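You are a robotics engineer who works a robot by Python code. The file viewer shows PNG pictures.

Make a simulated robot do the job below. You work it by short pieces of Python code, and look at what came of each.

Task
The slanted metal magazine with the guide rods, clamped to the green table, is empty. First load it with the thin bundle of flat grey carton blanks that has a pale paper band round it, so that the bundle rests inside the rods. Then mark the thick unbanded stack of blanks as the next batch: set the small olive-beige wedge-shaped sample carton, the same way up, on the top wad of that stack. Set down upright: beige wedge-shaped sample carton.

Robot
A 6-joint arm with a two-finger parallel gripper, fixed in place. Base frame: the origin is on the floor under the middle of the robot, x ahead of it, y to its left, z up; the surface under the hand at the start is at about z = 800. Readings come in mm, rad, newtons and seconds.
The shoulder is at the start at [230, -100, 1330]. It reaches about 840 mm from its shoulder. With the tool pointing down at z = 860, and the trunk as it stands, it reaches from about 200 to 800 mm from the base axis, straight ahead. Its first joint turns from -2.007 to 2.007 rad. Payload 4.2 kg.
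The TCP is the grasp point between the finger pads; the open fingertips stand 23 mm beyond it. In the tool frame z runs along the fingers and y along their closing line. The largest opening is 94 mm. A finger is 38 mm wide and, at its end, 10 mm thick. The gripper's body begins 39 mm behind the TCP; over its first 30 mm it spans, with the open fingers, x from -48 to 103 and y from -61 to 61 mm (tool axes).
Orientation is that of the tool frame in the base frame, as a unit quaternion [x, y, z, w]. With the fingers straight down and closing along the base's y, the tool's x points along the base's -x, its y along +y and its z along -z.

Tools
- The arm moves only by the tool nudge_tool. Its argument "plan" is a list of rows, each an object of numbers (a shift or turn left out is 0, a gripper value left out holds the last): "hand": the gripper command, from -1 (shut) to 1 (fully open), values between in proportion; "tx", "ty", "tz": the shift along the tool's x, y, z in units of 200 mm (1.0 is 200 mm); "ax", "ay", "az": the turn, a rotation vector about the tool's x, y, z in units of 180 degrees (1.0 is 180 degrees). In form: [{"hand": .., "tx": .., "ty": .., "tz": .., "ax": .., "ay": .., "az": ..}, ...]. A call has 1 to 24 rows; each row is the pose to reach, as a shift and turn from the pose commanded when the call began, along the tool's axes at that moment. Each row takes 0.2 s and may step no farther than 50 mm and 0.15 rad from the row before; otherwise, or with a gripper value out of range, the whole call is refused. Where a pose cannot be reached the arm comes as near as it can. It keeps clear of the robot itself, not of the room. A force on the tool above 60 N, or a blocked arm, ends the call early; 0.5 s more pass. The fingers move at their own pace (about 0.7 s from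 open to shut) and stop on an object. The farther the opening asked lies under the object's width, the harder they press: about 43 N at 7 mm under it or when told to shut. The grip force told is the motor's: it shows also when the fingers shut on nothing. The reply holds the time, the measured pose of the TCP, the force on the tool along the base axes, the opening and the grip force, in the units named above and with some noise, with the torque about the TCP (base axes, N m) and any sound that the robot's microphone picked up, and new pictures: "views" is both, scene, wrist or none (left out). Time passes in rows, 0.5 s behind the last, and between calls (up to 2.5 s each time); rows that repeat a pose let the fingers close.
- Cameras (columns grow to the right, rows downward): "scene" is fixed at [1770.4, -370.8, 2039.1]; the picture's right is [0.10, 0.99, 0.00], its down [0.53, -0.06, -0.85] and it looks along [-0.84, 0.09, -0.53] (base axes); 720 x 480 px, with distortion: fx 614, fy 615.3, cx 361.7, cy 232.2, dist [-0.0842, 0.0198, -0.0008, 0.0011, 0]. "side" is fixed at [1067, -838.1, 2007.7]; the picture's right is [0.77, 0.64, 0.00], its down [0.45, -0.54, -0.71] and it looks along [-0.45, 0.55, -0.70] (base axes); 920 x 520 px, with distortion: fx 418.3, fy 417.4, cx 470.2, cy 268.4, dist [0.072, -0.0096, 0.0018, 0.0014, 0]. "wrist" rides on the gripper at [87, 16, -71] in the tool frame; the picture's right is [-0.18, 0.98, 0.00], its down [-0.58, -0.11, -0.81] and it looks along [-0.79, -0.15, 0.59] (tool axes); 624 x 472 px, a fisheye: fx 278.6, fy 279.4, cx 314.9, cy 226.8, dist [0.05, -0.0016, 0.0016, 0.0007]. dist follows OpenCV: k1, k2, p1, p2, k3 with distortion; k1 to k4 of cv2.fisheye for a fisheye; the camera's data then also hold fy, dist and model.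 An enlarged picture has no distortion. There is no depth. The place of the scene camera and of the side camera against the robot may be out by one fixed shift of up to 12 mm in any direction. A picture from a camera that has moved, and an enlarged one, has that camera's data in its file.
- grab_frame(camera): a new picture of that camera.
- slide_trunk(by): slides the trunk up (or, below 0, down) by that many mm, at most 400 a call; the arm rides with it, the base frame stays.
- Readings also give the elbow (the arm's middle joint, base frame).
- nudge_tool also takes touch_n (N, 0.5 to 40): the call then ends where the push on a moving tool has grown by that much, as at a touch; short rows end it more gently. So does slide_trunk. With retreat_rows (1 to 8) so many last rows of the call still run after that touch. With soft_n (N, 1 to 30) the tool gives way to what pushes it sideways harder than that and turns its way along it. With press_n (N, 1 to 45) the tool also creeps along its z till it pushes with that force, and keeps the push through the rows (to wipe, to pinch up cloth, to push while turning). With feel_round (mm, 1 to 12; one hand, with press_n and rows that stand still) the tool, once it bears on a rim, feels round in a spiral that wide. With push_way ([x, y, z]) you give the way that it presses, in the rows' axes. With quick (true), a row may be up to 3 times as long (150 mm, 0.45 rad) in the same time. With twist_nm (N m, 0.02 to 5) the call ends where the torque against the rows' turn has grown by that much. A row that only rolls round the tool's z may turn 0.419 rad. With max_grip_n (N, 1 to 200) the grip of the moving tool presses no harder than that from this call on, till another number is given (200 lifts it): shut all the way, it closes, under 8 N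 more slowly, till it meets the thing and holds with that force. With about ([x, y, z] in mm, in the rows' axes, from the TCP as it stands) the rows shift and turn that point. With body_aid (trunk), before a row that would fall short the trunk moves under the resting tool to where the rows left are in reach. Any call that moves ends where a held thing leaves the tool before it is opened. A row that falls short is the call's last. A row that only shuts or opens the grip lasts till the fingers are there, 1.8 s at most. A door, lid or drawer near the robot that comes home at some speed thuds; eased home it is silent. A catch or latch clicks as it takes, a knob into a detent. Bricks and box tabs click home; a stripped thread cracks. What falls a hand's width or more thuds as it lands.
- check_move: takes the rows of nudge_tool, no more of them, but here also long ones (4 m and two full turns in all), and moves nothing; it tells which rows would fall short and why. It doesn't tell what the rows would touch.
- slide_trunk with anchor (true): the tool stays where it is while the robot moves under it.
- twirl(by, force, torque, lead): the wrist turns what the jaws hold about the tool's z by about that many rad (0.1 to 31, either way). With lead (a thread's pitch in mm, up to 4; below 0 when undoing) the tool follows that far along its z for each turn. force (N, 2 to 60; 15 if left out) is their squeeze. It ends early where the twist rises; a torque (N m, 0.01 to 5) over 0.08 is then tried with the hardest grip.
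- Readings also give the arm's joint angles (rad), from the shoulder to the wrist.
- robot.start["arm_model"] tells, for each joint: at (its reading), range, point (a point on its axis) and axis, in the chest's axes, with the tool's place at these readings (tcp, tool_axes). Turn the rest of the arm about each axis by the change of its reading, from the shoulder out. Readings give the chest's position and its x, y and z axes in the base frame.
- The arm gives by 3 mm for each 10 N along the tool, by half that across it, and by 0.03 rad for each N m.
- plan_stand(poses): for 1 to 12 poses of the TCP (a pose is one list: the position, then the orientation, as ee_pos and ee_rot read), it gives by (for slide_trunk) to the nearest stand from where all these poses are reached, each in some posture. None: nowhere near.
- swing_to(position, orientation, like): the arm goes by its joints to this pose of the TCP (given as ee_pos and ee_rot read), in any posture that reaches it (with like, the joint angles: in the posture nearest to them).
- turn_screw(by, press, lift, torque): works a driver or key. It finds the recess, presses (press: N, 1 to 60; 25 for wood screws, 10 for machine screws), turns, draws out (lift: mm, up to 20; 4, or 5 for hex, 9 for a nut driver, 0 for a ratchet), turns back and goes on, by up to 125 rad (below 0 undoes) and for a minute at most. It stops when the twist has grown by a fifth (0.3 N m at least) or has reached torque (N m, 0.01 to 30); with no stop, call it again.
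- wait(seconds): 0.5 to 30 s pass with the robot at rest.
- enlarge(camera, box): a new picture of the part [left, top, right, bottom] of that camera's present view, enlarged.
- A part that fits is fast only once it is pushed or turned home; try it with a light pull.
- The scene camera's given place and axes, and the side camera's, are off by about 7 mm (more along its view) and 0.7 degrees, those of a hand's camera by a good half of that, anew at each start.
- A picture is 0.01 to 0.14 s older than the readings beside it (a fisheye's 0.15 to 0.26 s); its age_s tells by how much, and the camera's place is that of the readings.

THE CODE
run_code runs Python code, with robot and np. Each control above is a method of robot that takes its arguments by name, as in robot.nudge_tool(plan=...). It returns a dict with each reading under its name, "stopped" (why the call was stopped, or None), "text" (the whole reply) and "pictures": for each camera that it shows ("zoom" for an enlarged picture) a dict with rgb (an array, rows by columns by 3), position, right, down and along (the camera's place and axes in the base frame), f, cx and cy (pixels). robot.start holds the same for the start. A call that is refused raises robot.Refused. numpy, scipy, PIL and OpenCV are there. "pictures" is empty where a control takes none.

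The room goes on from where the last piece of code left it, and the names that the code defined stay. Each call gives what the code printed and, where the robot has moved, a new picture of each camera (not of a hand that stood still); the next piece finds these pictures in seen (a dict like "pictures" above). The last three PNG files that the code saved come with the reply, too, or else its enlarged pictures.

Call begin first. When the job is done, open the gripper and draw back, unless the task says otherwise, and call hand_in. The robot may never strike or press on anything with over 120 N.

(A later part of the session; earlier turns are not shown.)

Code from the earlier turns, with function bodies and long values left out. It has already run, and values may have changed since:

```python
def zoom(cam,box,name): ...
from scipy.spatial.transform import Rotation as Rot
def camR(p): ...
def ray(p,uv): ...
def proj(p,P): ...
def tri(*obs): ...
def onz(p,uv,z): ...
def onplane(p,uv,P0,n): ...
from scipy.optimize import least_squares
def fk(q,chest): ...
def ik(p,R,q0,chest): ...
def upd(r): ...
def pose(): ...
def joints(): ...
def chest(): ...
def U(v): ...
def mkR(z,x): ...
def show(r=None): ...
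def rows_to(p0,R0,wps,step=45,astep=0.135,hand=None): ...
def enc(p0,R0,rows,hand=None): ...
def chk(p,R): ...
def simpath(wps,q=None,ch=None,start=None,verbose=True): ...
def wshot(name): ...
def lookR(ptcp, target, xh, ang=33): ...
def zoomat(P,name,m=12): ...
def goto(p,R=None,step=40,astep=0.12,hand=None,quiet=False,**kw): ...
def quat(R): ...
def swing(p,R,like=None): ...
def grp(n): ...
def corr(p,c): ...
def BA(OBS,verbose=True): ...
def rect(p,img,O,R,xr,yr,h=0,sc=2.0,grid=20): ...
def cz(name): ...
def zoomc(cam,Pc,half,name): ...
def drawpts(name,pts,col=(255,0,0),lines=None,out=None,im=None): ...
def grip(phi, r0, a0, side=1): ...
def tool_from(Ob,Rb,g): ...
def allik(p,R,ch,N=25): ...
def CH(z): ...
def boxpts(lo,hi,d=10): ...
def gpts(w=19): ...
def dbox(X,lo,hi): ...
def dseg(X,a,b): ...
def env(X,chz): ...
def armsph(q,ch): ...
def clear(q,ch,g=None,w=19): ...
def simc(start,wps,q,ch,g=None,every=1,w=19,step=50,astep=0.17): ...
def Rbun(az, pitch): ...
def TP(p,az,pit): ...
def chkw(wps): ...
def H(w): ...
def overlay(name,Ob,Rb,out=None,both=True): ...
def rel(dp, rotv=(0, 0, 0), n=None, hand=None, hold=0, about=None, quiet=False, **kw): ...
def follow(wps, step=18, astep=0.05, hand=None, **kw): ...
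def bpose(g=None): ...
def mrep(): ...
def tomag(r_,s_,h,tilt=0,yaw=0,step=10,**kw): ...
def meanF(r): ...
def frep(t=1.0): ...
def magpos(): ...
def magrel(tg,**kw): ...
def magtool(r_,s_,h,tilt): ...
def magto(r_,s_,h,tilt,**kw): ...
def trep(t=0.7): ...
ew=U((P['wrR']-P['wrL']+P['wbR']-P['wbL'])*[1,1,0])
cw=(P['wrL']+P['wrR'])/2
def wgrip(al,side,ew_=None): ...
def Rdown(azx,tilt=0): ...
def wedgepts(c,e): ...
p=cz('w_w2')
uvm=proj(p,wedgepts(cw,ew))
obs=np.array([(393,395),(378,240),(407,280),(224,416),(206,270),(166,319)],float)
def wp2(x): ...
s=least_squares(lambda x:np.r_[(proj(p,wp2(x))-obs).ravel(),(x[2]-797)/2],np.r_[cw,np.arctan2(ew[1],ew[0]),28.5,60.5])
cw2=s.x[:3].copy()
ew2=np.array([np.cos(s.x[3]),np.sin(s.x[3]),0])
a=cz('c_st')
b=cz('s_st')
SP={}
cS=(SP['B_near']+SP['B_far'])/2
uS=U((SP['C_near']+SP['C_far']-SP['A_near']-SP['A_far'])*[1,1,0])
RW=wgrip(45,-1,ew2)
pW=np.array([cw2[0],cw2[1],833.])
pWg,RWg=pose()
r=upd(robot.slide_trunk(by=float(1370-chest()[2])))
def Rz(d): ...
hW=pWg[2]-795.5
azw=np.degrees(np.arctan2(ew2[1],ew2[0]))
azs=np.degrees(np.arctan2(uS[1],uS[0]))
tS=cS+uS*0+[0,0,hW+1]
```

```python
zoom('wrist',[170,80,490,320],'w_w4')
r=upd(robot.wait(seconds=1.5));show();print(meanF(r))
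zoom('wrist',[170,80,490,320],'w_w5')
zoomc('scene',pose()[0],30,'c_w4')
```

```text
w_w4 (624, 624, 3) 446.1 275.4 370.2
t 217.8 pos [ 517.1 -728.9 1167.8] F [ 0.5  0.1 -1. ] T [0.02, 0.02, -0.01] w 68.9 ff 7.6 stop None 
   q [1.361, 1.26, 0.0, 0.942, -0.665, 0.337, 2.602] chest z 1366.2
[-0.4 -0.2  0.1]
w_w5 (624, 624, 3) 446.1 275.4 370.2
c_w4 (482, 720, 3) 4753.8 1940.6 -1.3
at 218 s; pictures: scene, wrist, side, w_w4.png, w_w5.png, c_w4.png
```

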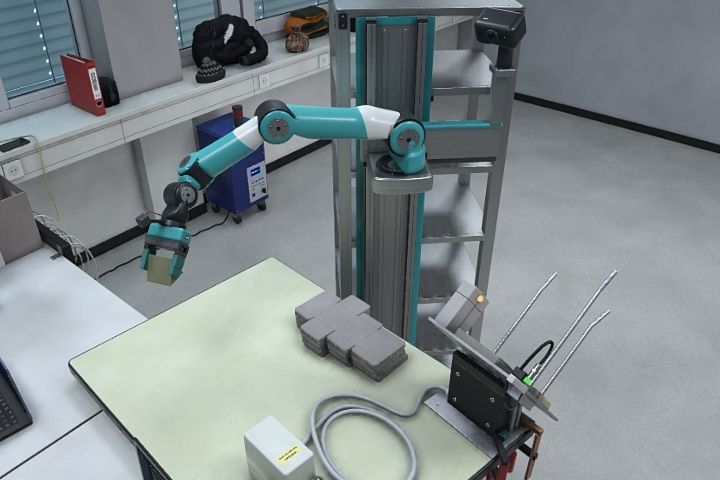

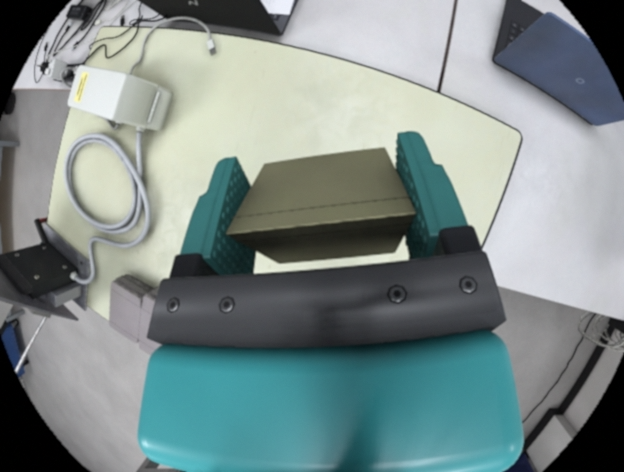

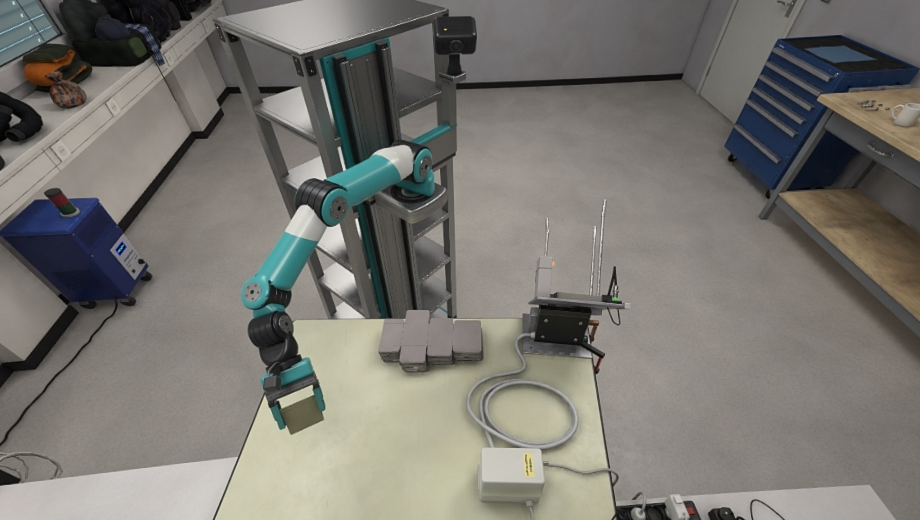

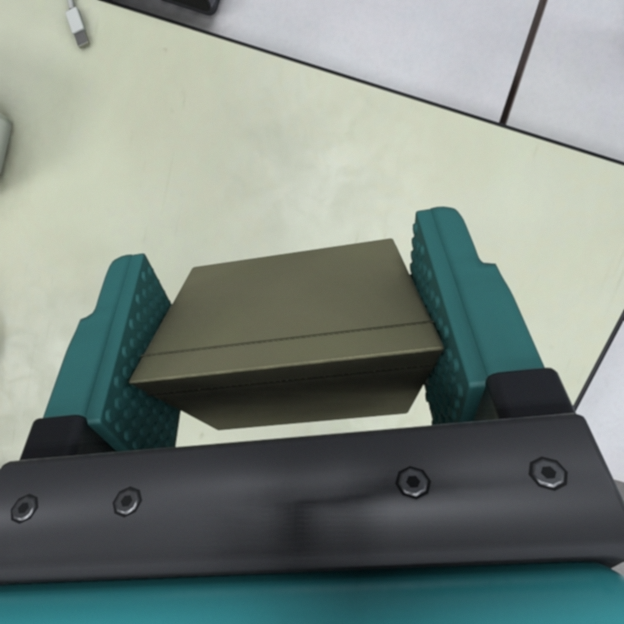

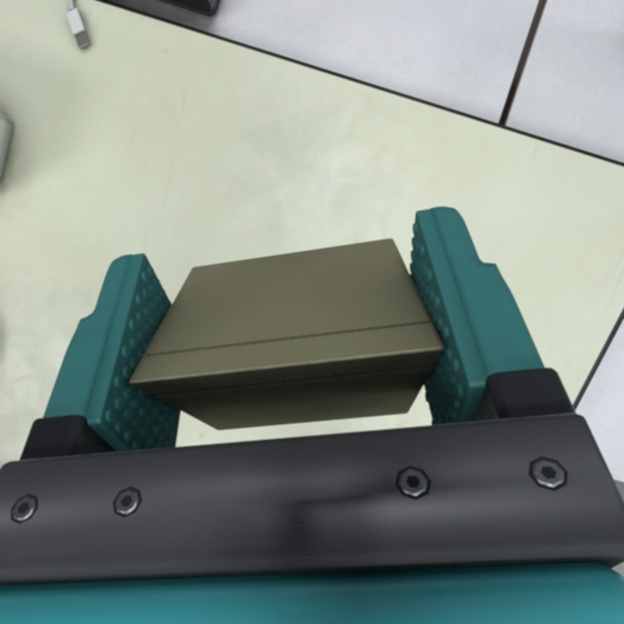

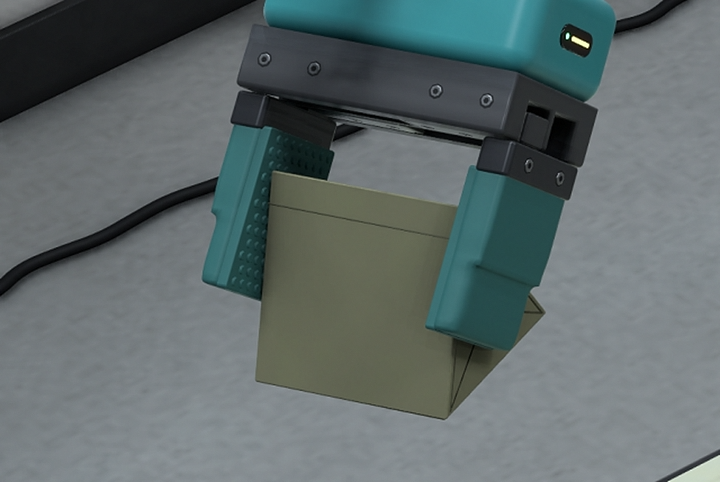

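```python
X,e=tri((cz('c_pl'),(207,340)),(cz('s_pl'),(400,437)));print('platform corner',X,e,'below chest',1321-X[2])
r=upd(robot.slide_trunk(by=-295));show(r)
zoom('wrist',[170,80,490,320],'w_w4')
rel([0,0,-20],n=4);
rel([-15,15,0],n=3);rel([0,0,10],n=2)
upd(robot.wait(seconds=0.5))
zoom('wrist',[170,80,490,320],'w_w5')
```

```text
platform corner [ 291.2 -175.1 1167.2] [0.7 0.7] below chest 153.76817086691062
t 222.1 pos [ 517.2 -728.9  875.1] F [ 0.1 -0.7  0.7] T [0.01, -0.03, 0.01] w 68.9 ff 7.9 stop None 
   q [1.361, 1.265, 0.0, 0.939, -0.665, 0.335, 2.602] chest z 1074.7
w_w4 (624, 624, 3) 446.1 275.4 370.2
t 223.3 pos [ 517.1 -729.3  854.2] F [ 0.8 -0.2 -0.1] T [-0.01, 0.0, 0.01] w 68.9 ff 7.6 stop None 
   q [1.361, 1.311, 0.0, 0.913, -0.661, 0.321, 2.59] chest z 1074.7
t 224.3 pos [ 500.9 -714.1  854.7] F [0.6 0.4 0.5] T [0.03, 0.01, 0.0] w 68.9 ff 7.6 stop None 
   q [1.381, 1.243, 0.0, 1.073, -0.656, 0.255, 2.52] chest z 1074.7
t 225.1 pos [ 501.9 -712.2  865.1] F [-0.2 -0.4  0.1] T [0.02, 0.02, 0.02] w 68.9 ff 8.0 stop None 
   q [1.381, 1.22, 0.0, 1.087, -0.658, 0.262, 2.525] chest z 1074.7
w_w5 (624, 624, 3) 446.1 275.4 370.2
at 226 s; pictures: scene, wrist, side, w_w4.png, w_w5.png
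```

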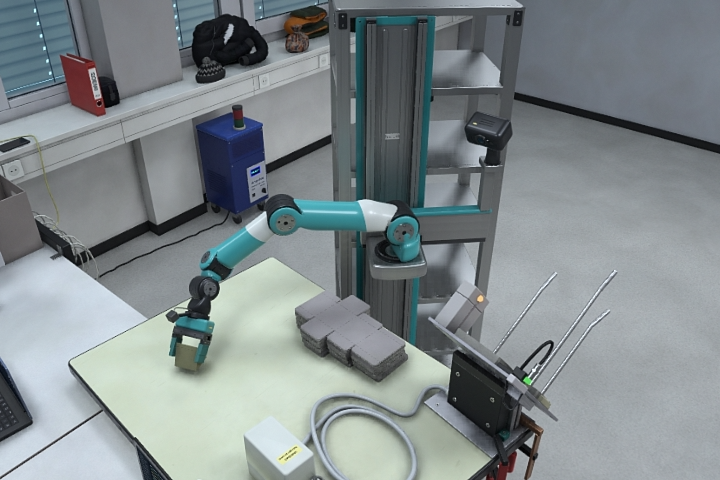

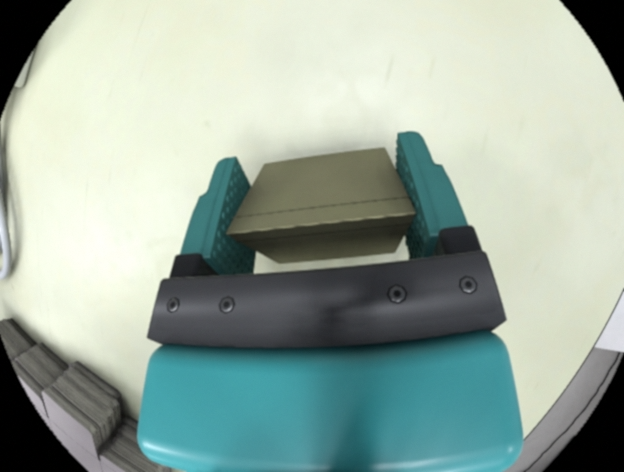

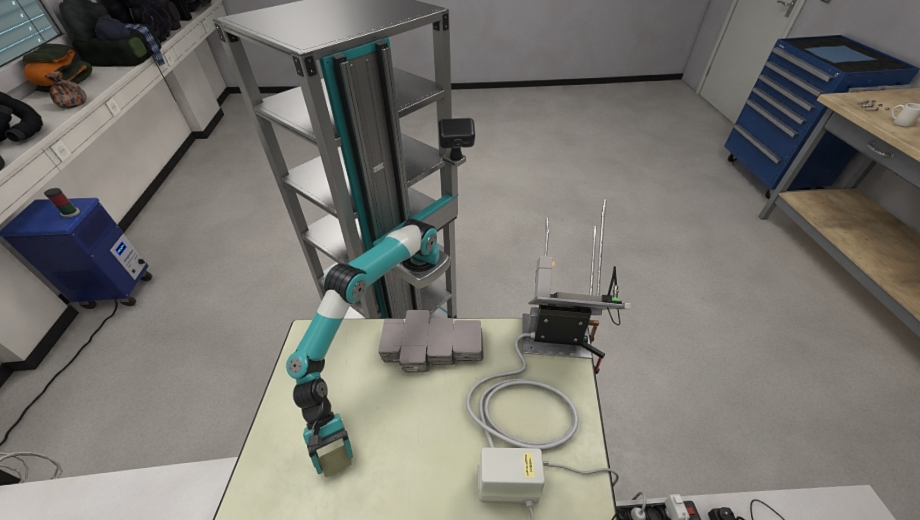

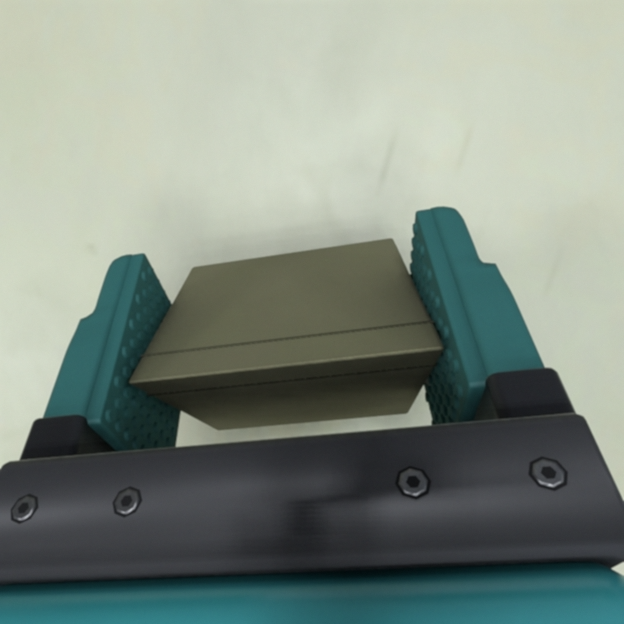

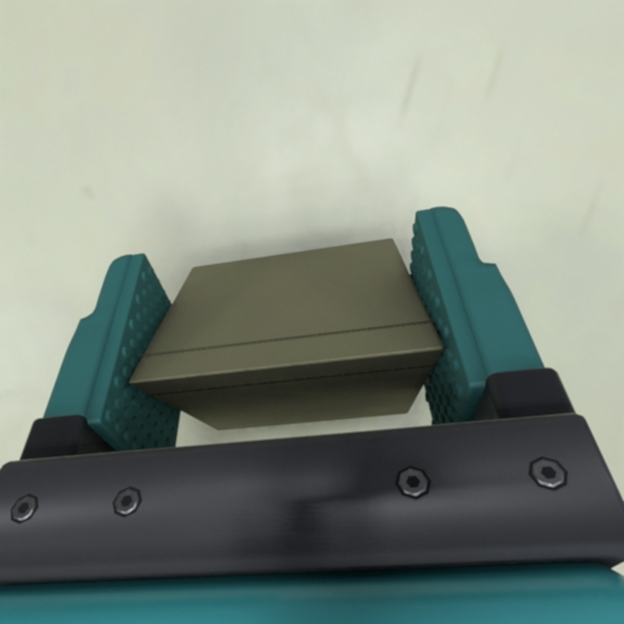

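```python
def fitw(name,obs,p0,R0):
    p=cz(name)
    def mdl(x):
        pts=np.array([[u,s*34.8,h] for s in(-1,1) for u,h in [(-29.7,0),(29.7,0),(0,60.2)]])
        B=np.array([np.cross(ew2,[0,0,1.]),ew2,[0,0,1.]]).T
        return p0+x[:3]+pts@(B@Rot.from_rotvec(x[3:]).as_matrix()).T
    s=least_squares(lambda x:(proj(p,mdl(x))-np.array(obs)).ravel(),[0,0,-38,0,0,0]);print(name,s.x[:3],np.degrees(s.x[3:]),np.abs(s.fun).max().round(1));return s.x
xa=fitw('w_w3',[(411,417),(396,236),(453,352),(216,436),(186,265),(114,391)],pWg,RWg)
xb=fitw('w_w5',[(407,412),(392,239),(443,349),(219,430),(193,267),(129,382)],*pose())
print(np.degrees(Rot.from_matrix(pose()[1]@RWg.T).as_rotvec()))
RS=Rz(azs+90-azw)@RWg;tS=cS+uS*8+[0,0,43]
r=upd(robot.slide_trunk(by=80));show(r)
r=upd(robot.slide_trunk(by=0.0+1)) if False else None
WD=[([480,-620,960],Rz(10)@RWg)]
q=simc(pose(),WD,joints(),chest(),None,w=70,every=2)
q,e=ik(WD[0][0]+np.array([0,0,1330-chest()[2]]),WD[0][1],q,CH(1330))
WE=[([470,-480,1050],Rz(35)@RWg),([450,-340,980],Rz(55)@RWg),(tS+[0,0,40],RS),(tS,RS)]
q=simc((WD[0][0]+np.array([0,0,1330-chest()[2]]),WD[0][1]),WE,q,CH(1330),None,w=70,every=2)
```

```text
w_w3 [ -1.   -0.5 -36.7] [-0.1 -0.4  0.3] 3.3
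w_w5 [  1.9  -1.  -45.1] [ 0.  -0.2 -0.2] 2.3
[-0.1  0.  -0.1]
t 227.1 pos [ 502.1 -711.7  944.6] F [0.1 0.6 0.2] T [-0.04, 0.0, 0.0] w 68.9 ff 7.7 stop None 
   q [1.379, 1.222, 0.0, 1.084, -0.658, 0.262, 2.527] chest z 1153.8
[ 491.1 -665.9  952.3] [1.39, 1.11, 0.0, 1.33, -0.7, 0.2, 2.38] e0.0 {'grip': ('table', 125), 'arm': ('column', 103)}
[ 477.5 -585.  1114.7] [1.42, 1.03, 0.0, 1.63, -0.77, 0.17, 2.09] e0.0 {'grip': ('stack', 255), 'arm': ('table', 51)}
[ 472.5 -515.  1071.5] [1.43, 1.08, 0.0, 1.78, -0.8, 0.17, 1.8] e0.0 {'grip': ('stack', 191), 'arm': ('table', 51)}
[ 465.  -445.  1032.5] [1.41, 1.15, 0.0, 1.9, -0.79, 0.17, 1.53] e0.0 {'grip': ('stack', 141), 'arm': ('column', 102)}
[ 455.  -375.   997.5] [1.39, 1.22, 0.0, 2.02, -0.75, 0.13, 1.29] e0.0 {'grip': ('stack', 105), 'arm': ('column', 107)}
[ 439.6 -302.5  961.6] [1.36, 1.34, 0.0, 2.12, -0.7, 0.05, 1.06] e0.0 {'grip': ('stack', 69), 'arm': ('column', 112)}
[ 429.2 -265.   903.2] [1.36, 1.53, 0.0, 2.05, -0.68, -0.01, 0.95] e0.0 {'grip': ('stack', 11), 'arm': ('stack', 80)}
at 227 s; pictures: scene, wrist, side
```

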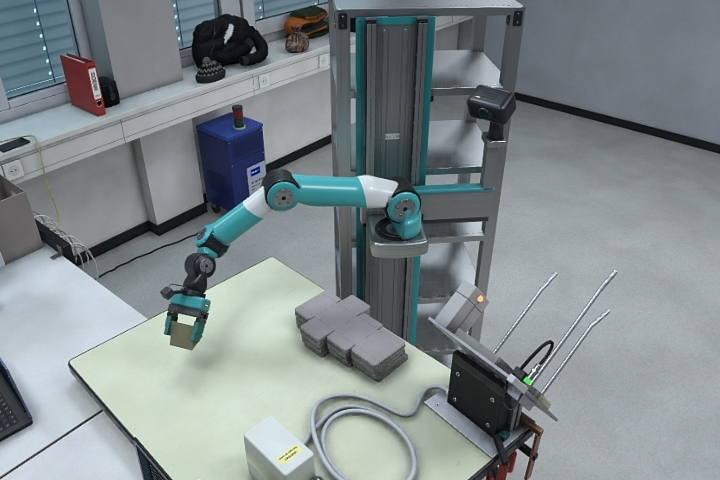

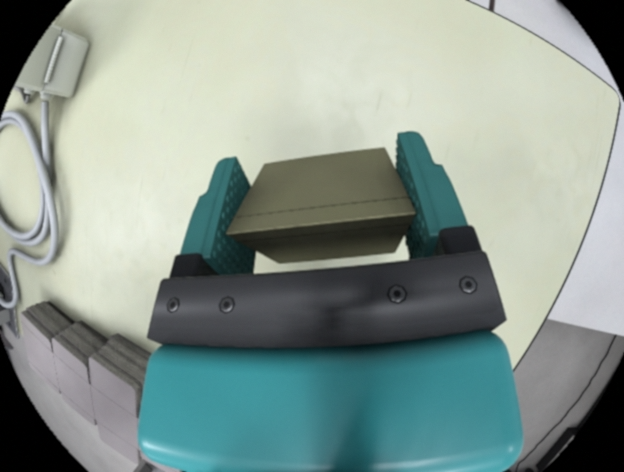

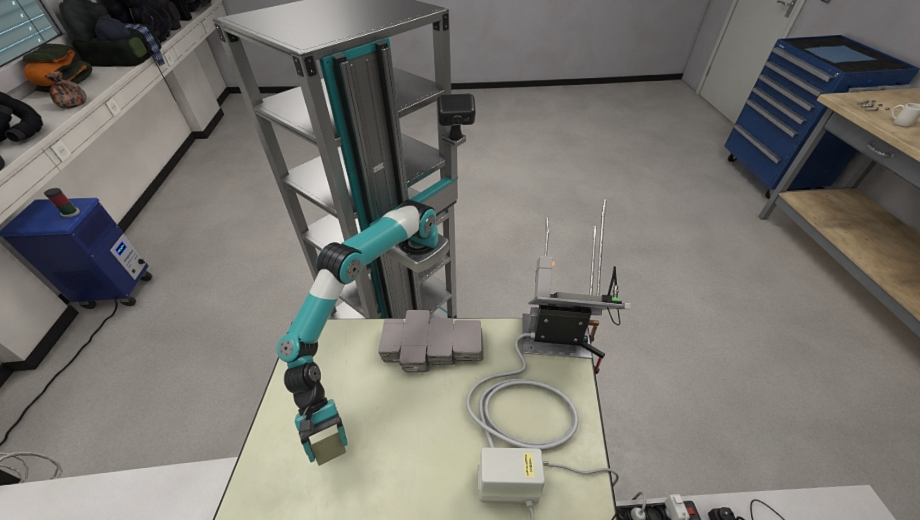

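```python
tS=cS+uS*8+[0,0,46.5]
ok=follow(WD,step=22,astep=0.07)
if ok:
    r=upd(robot.slide_trunk(by=float(1330-chest()[2])));show(r)
    WE=[([470,-480,1050],Rz(35)@RWg),([450,-340,985],Rz(55)@RWg),(tS+[0,0,28],RS)]
    rr=chkw(WE+[(tS,RS)])
    if 'every row is in reach' in rr['text']: follow(WE,step=22,astep=0.07)
upd(robot.wait(seconds=0.6));print(pose()[0]-tS,np.degrees(Rot.from_matrix(pose()[1]@RS.T).as_rotvec()))
zoomc('scene',tS,50,'c_p');zoomc('side',tS,45,'s_p')
```

```text
t 229.3 pos [ 481.9 -620.9  959.8] F [-0.2  0.1  1. ] T [0.01, 0.0, 0.0] w 68.9 ff 7.7 stop None 
   q [1.415, 1.014, 0.0, 1.545, -0.73, 0.169, 2.238] chest z 1153.7
   err 2.1
t 232.0 pos [ 479.1 -620.8 1135.4] F [ 0.4 -0.7  0.1] T [0.0, 0.01, 0.01] w 68.9 ff 7.5 stop None 
   q [1.415, 1.009, 0.0, 1.546, -0.731, 0.171, 2.239] chest z 1327.6
every row is in reach
t 236.9 pos [ 429.  -266.2  935.8] F [ 0.   0.2 -0.2] T [-0.03, -0.03, 0.03] w 68.9 ff 7.6 stop None 
   q [1.354, 1.421, 0.0, 2.155, -0.682, -0.003, 0.948] chest z 1327.6
   err 1.6
[-0.  -1.4 29.3] [0.3 0.1 0.2]
c_p (482, 720, 3) 2930.2 430.9 -136.3
s_p (518, 920, 3) 2412.2 695.8 -72.1
at 238 s; pictures: scene, wrist, side, c_p.png, s_p.png
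```

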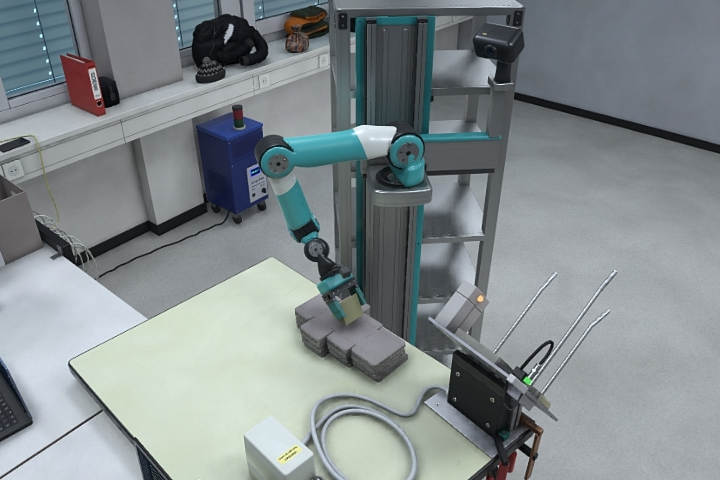

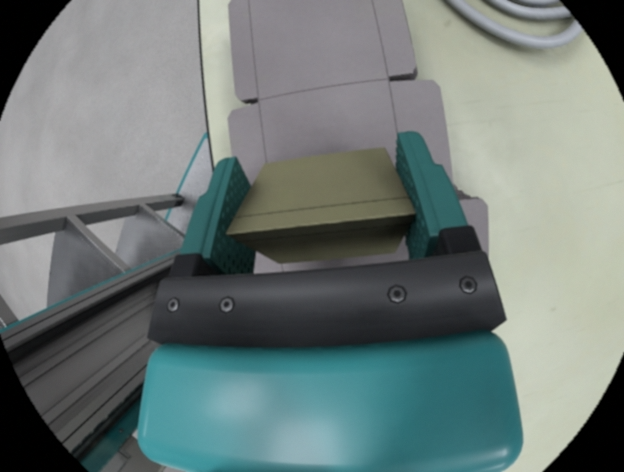

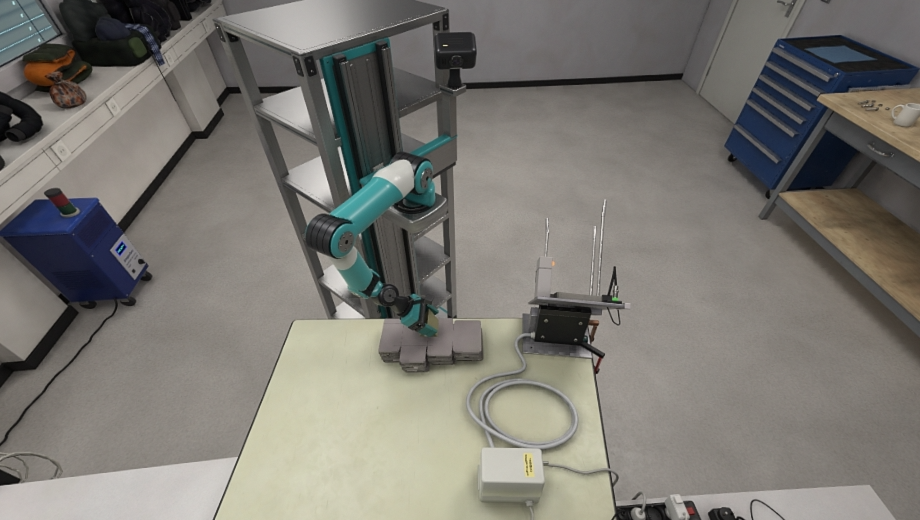

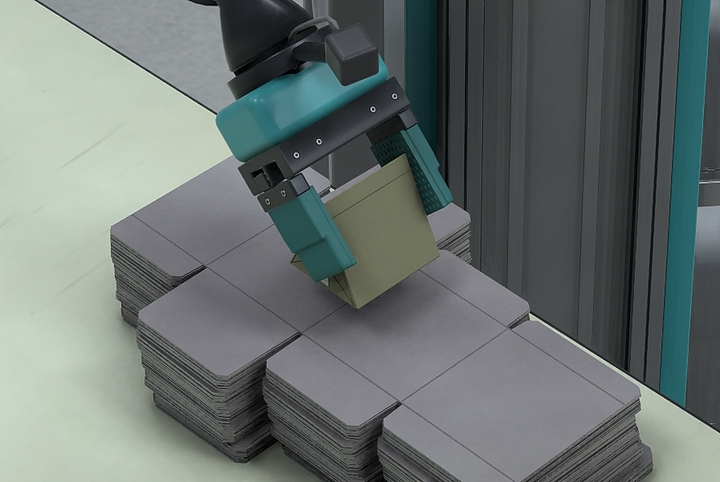

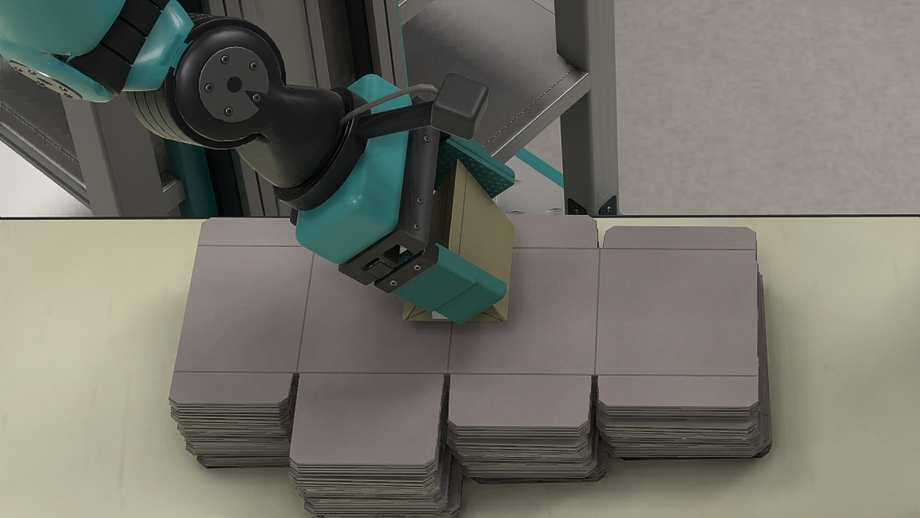

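```python
r=rel([0,1,-20],n=6,touch_n=2.5)
for i in range(7):
    if r['stopped']: break
    r=rel([0,0,-2],n=2,touch_n=2.0,quiet=True);w_=upd(robot.wait(seconds=0.7));F=meanF(w_);print(pose()[0]-tS,F,r['stopped'])
    if F[2]>0.9: break
zoomc('scene',tS,35,'c_p');zoom('wrist',[170,80,490,320],'w_w6')
```

```text
t 239.2 pos [ 430.3 -264.1  916.2] F [-0.8 -0.5  0.1] T [-0.05, -0.01, -0.02] w 68.9 ff 7.3 stop None 
   q [1.354, 1.48, 0.0, 2.101, -0.682, -0.009, 0.946] chest z 1327.6
[1.4 0.8 6.1] [ 0.  -0.1 -0.1] None
[0.5 0.6 5.1] [-0.2  0.4 -0.2] None
[0.8 1.6 3.6] [ 0.4 -0.1 -0.2] None
[1.  0.9 1. ] [ 0.  -0.3 -0.1] None
[ 1.7 -0.4 -0.8] [ 0.  -0.1 -0.1] None
[ 1.7 -0.7 -1.3] [ 0.3 -0.1  0.9] stopped in row 2: the force on the tool changed by as much as was asked; the commanded pose now lies on the row's line, as far along as the tool got
c_p (482, 720, 3) 4192.0 457.5 -297.8
w_w6 (624, 624, 3) 446.1 275.4 370.2
at 248 s; pictures: scene, wrist, side, c_p.png, w_w6.png
```

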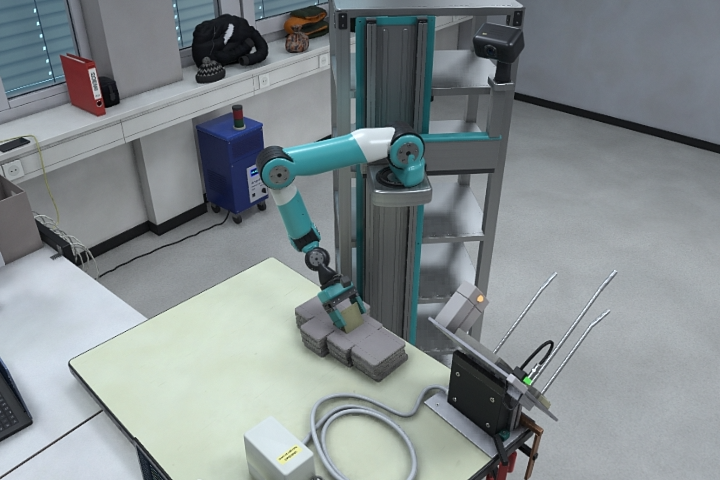

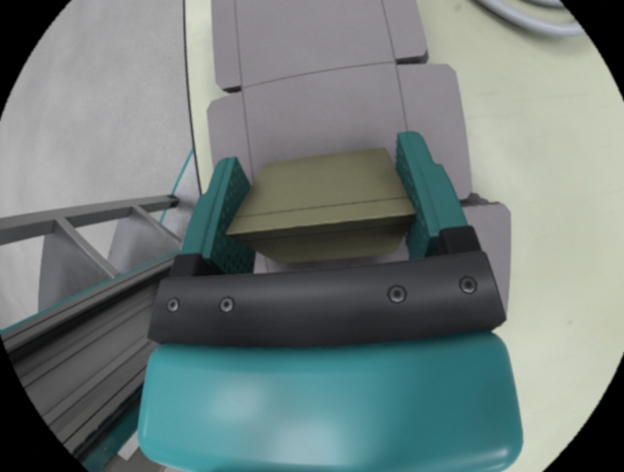

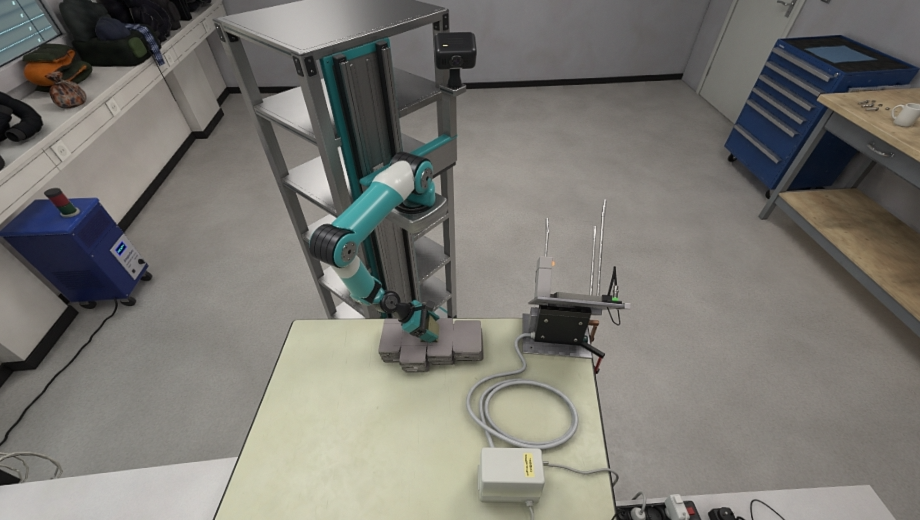

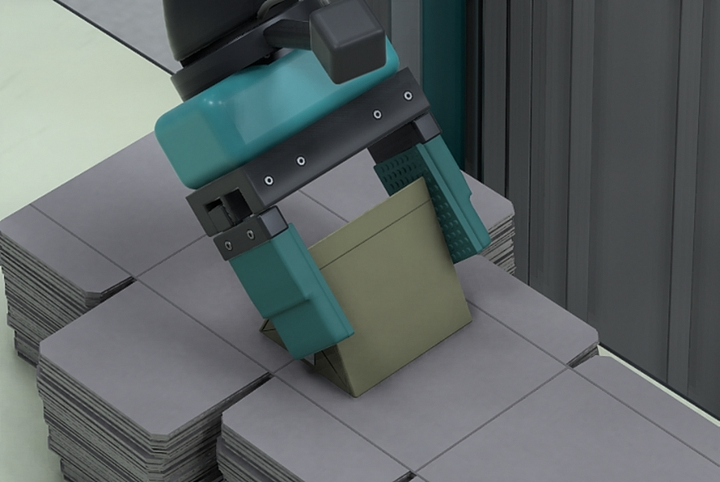

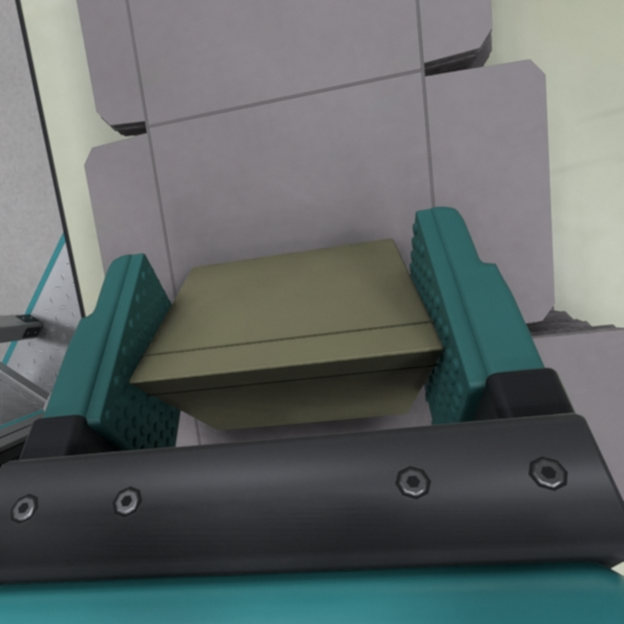

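```python
rel([0,0,0],n=1,hand=H(80),hold=4)
rel([0,0,0],n=1,hand=1,hold=3)
p0,R0=pose()
w=[(p0-R0[:,2]*50+[0,0,15],R0),(p0-R0[:,2]*70+[30,-50,70],R0)]
simc((p0,R0),w,joints(),chest(),None,w=94)
r=goto(*w[0],step=10,touch_n=3)
if r['ok']: r=goto(*w[1],step=20)
upd(robot.wait(seconds=1))
zoomc('scene',tS,50,'c_p');zoom('wrist',[130,0,490,260],'w_w7')
```

```text
t 249.5 pos [ 429.6 -266.6  906.3] F [ 0.3 -0.4 -0.1] T [0.03, 0.01, 0.02] w 81.0 ff 0.1 stop None 
   q [1.353, 1.51, 0.0, 2.068, -0.684, -0.007, 0.948] chest z 1327.6
t 250.7 pos [ 430.6 -263.4  905.7] F [ 1.4  0.  -0.6] T [-0.02, 0.0, 0.01] w 93.9 ff 0.0 stop None 
   q [1.353, 1.511, 0.0, 2.07, -0.684, -0.009, 0.946] chest z 1327.6
[ 416.9 -274.7  930.8] [1.4, 1.43, 0.0, 2.12, -0.66, 0.04, 0.93] e0.0 {'grip': ('stack', 38), 'arm': ('column', 104)}
[ 403.2 -286.   955.9] [1.45, 1.35, 0.0, 2.17, -0.64, 0.09, 0.91] e0.0 {'grip': ('stack', 64), 'arm': ('column', 95)}
[ 412.8 -315.5  990.5] [1.44, 1.23, 0.0, 2.16, -0.66, 0.19, 1.0] e0.0 {'grip': ('stack', 98), 'arm': ('column', 97)}
[ 422.3 -345.  1025. ] [1.43, 1.13, 0.0, 2.12, -0.69, 0.29, 1.1] e0.0 {'grip': ('stack', 133), 'arm': ('table', 51)}
t 253.6 pos [ 402.7 -286.7  955.9] F [-0.1 -0.4 -0.1] T [0.06, 0.0, 0.03] w 93.9 ff 0.1 stop None 
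   q [1.461, 1.349, 0.0, 2.178, -0.639, 0.094, 0.901] chest z 1327.6
   err mm 0.9 rad 0.000
t 255.1 pos [ 420.8 -345.5 1024.4] F [ 0.8 -0.8  0.5] T [0.01, 0.0, 0.02] w 93.9 ff 0.1 stop None 
   q [1.428, 1.124, 0.0, 2.129, -0.684, 0.293, 1.098] chest z 1327.6
   err mm 1.7 rad 0.003
c_p (482, 720, 3) 2930.2 430.9 -136.3
w_w7 (624, 624, 3) 329.7 323.5 487.2
at 256 s; pictures: scene, wrist, side, c_p.png, w_w7.png
```

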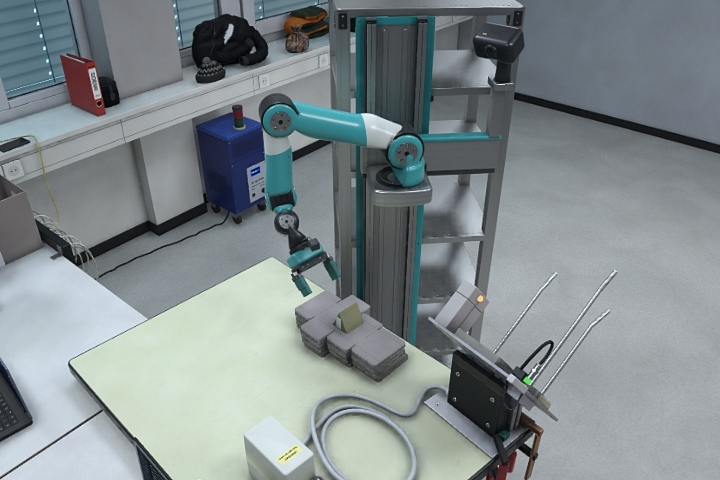

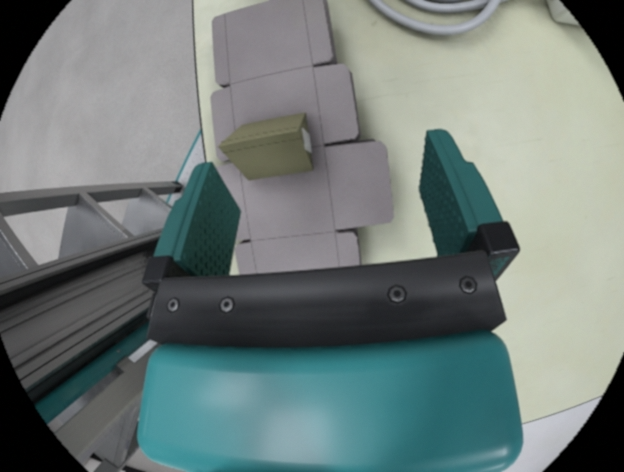

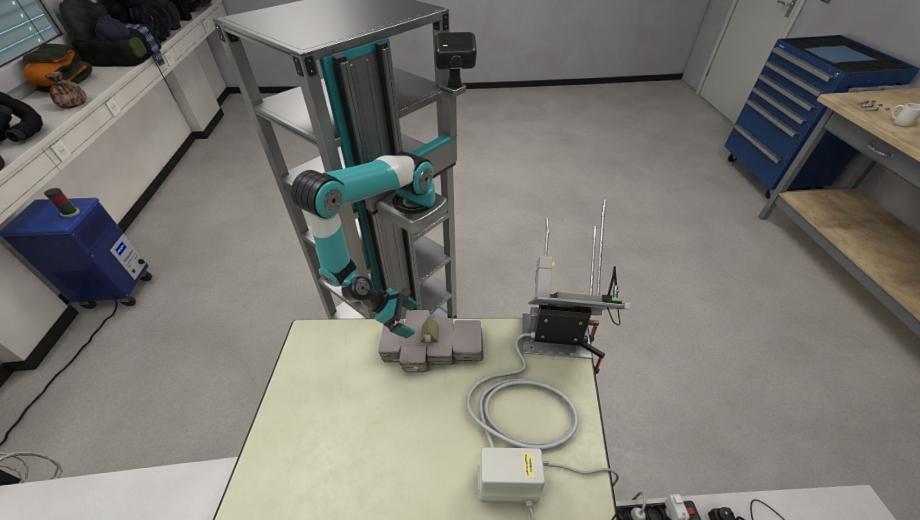

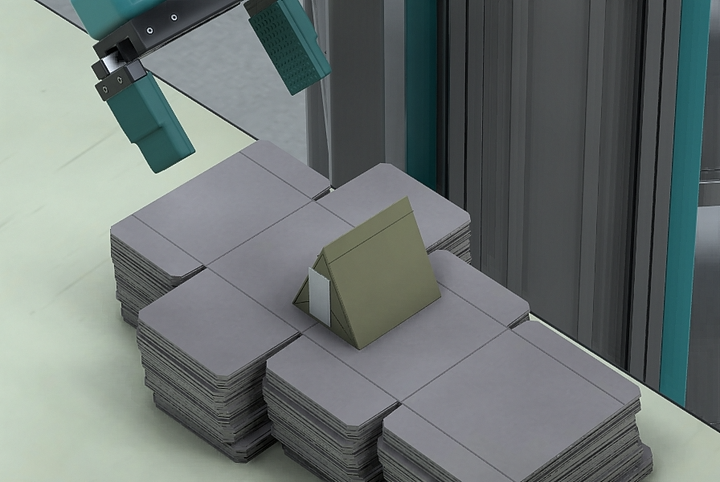

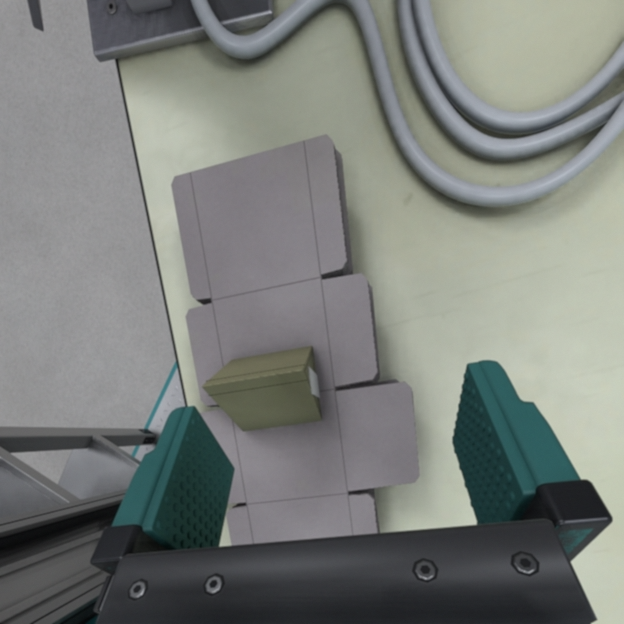

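```python
p0,R0=pose()
simc((p0,R0),[([500,-430,1230],R0)],joints(),chest(),None,w=94,every=2)
goto([500,-430,1230],R0,step=25)
upd(robot.wait(seconds=3))
zoom('scene',[270,255,450,400],'c_end');zoom('scene',[400,250,640,480],'c_end2');zoom('side',[360,180,660,400],'s_end')
```

```text
[ 436.6 -362.1 1065.5] [1.4, 1.02, 0.0, 2.12, -0.72, 0.37, 1.2] e0.0 {'grip': ('stack', 174), 'arm': ('table', 51)}
[ 468.3 -396.  1147.8] [1.35, 0.83, 0.0, 2.03, -0.82, 0.53, 1.46] e0.0 {'grip': ('platform', 208), 'arm': ('table', 51)}
[ 500. -430. 1230.] [1.31, 0.72, 0.0, 1.84, -0.99, 0.69, 1.76] e0.0 {'grip': ('platform', 254), 'arm': ('table', 51)}
t 258.4 pos [ 499.7 -429.2 1230.6] F [-0.1 -0.6 -0.4] T [-0.01, -0.03, -0.01] w 93.9 ff 0.1 stop None 
   q [1.312, 0.716, 0.0, 1.843, -0.984, 0.689, 1.766] chest z 1327.6
   err mm 1.0 rad 0.003
c_end (482, 720, 3) 2024.2 365.8 -75.1
c_end2 (482, 720, 3) 1247.9 29.8 -36.3
s_end (518, 920, 3) 988.6 368.9 208.7
at 261 s; pictures: scene, wrist, side, c_end.png, c_end2.png, s_end.png
```

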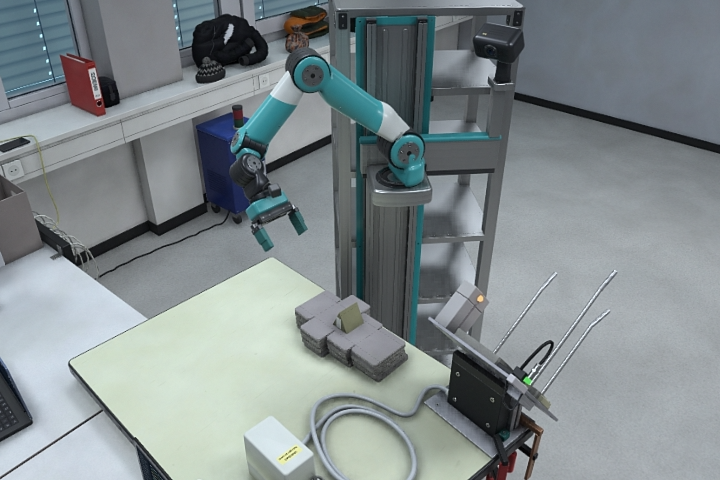

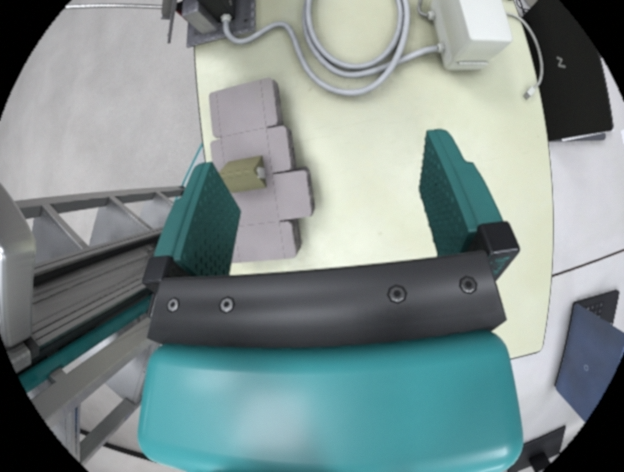

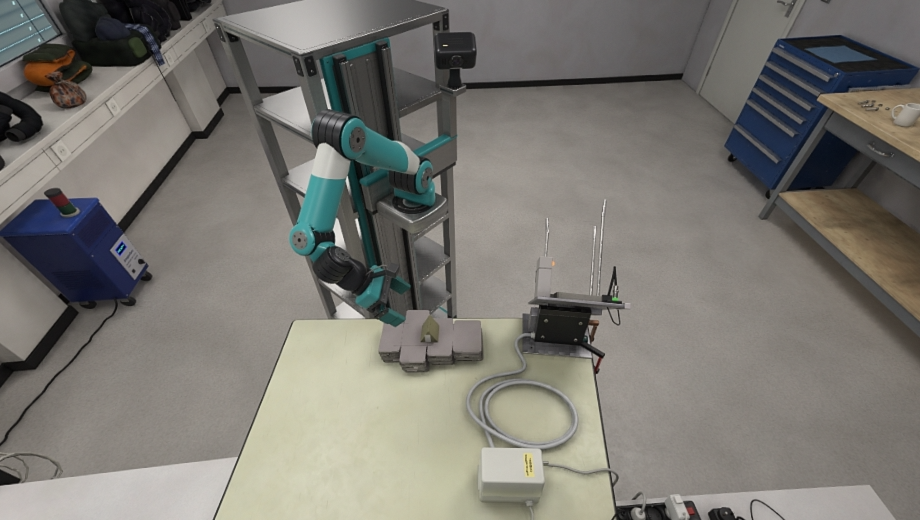

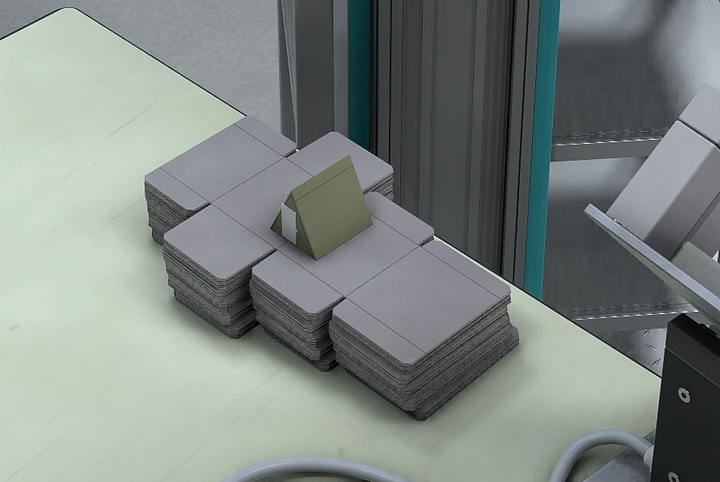

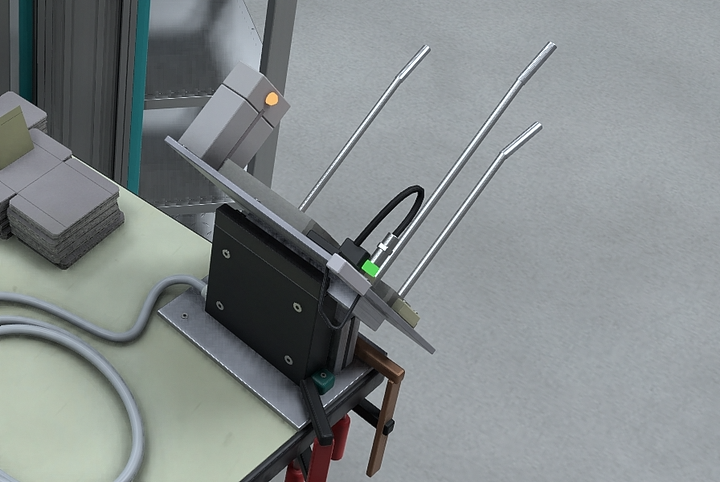

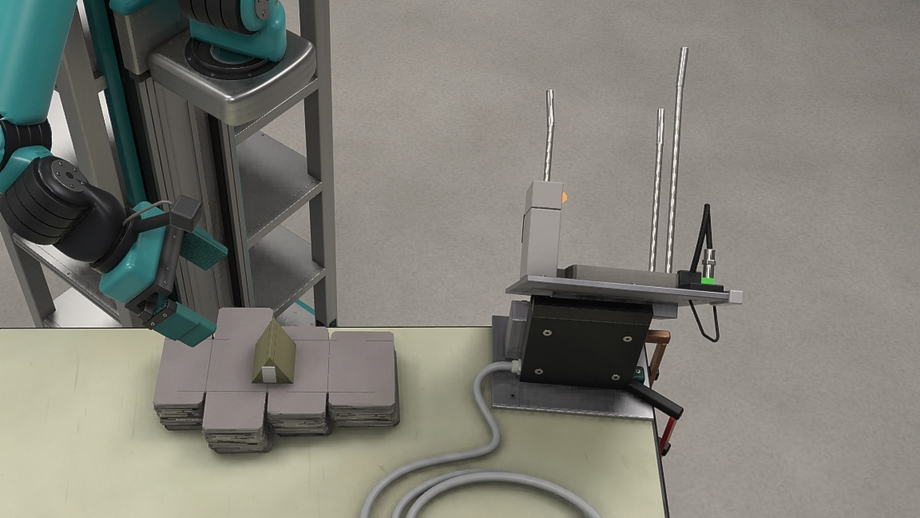

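Request:
hand_in()

```text
Handed in.
```

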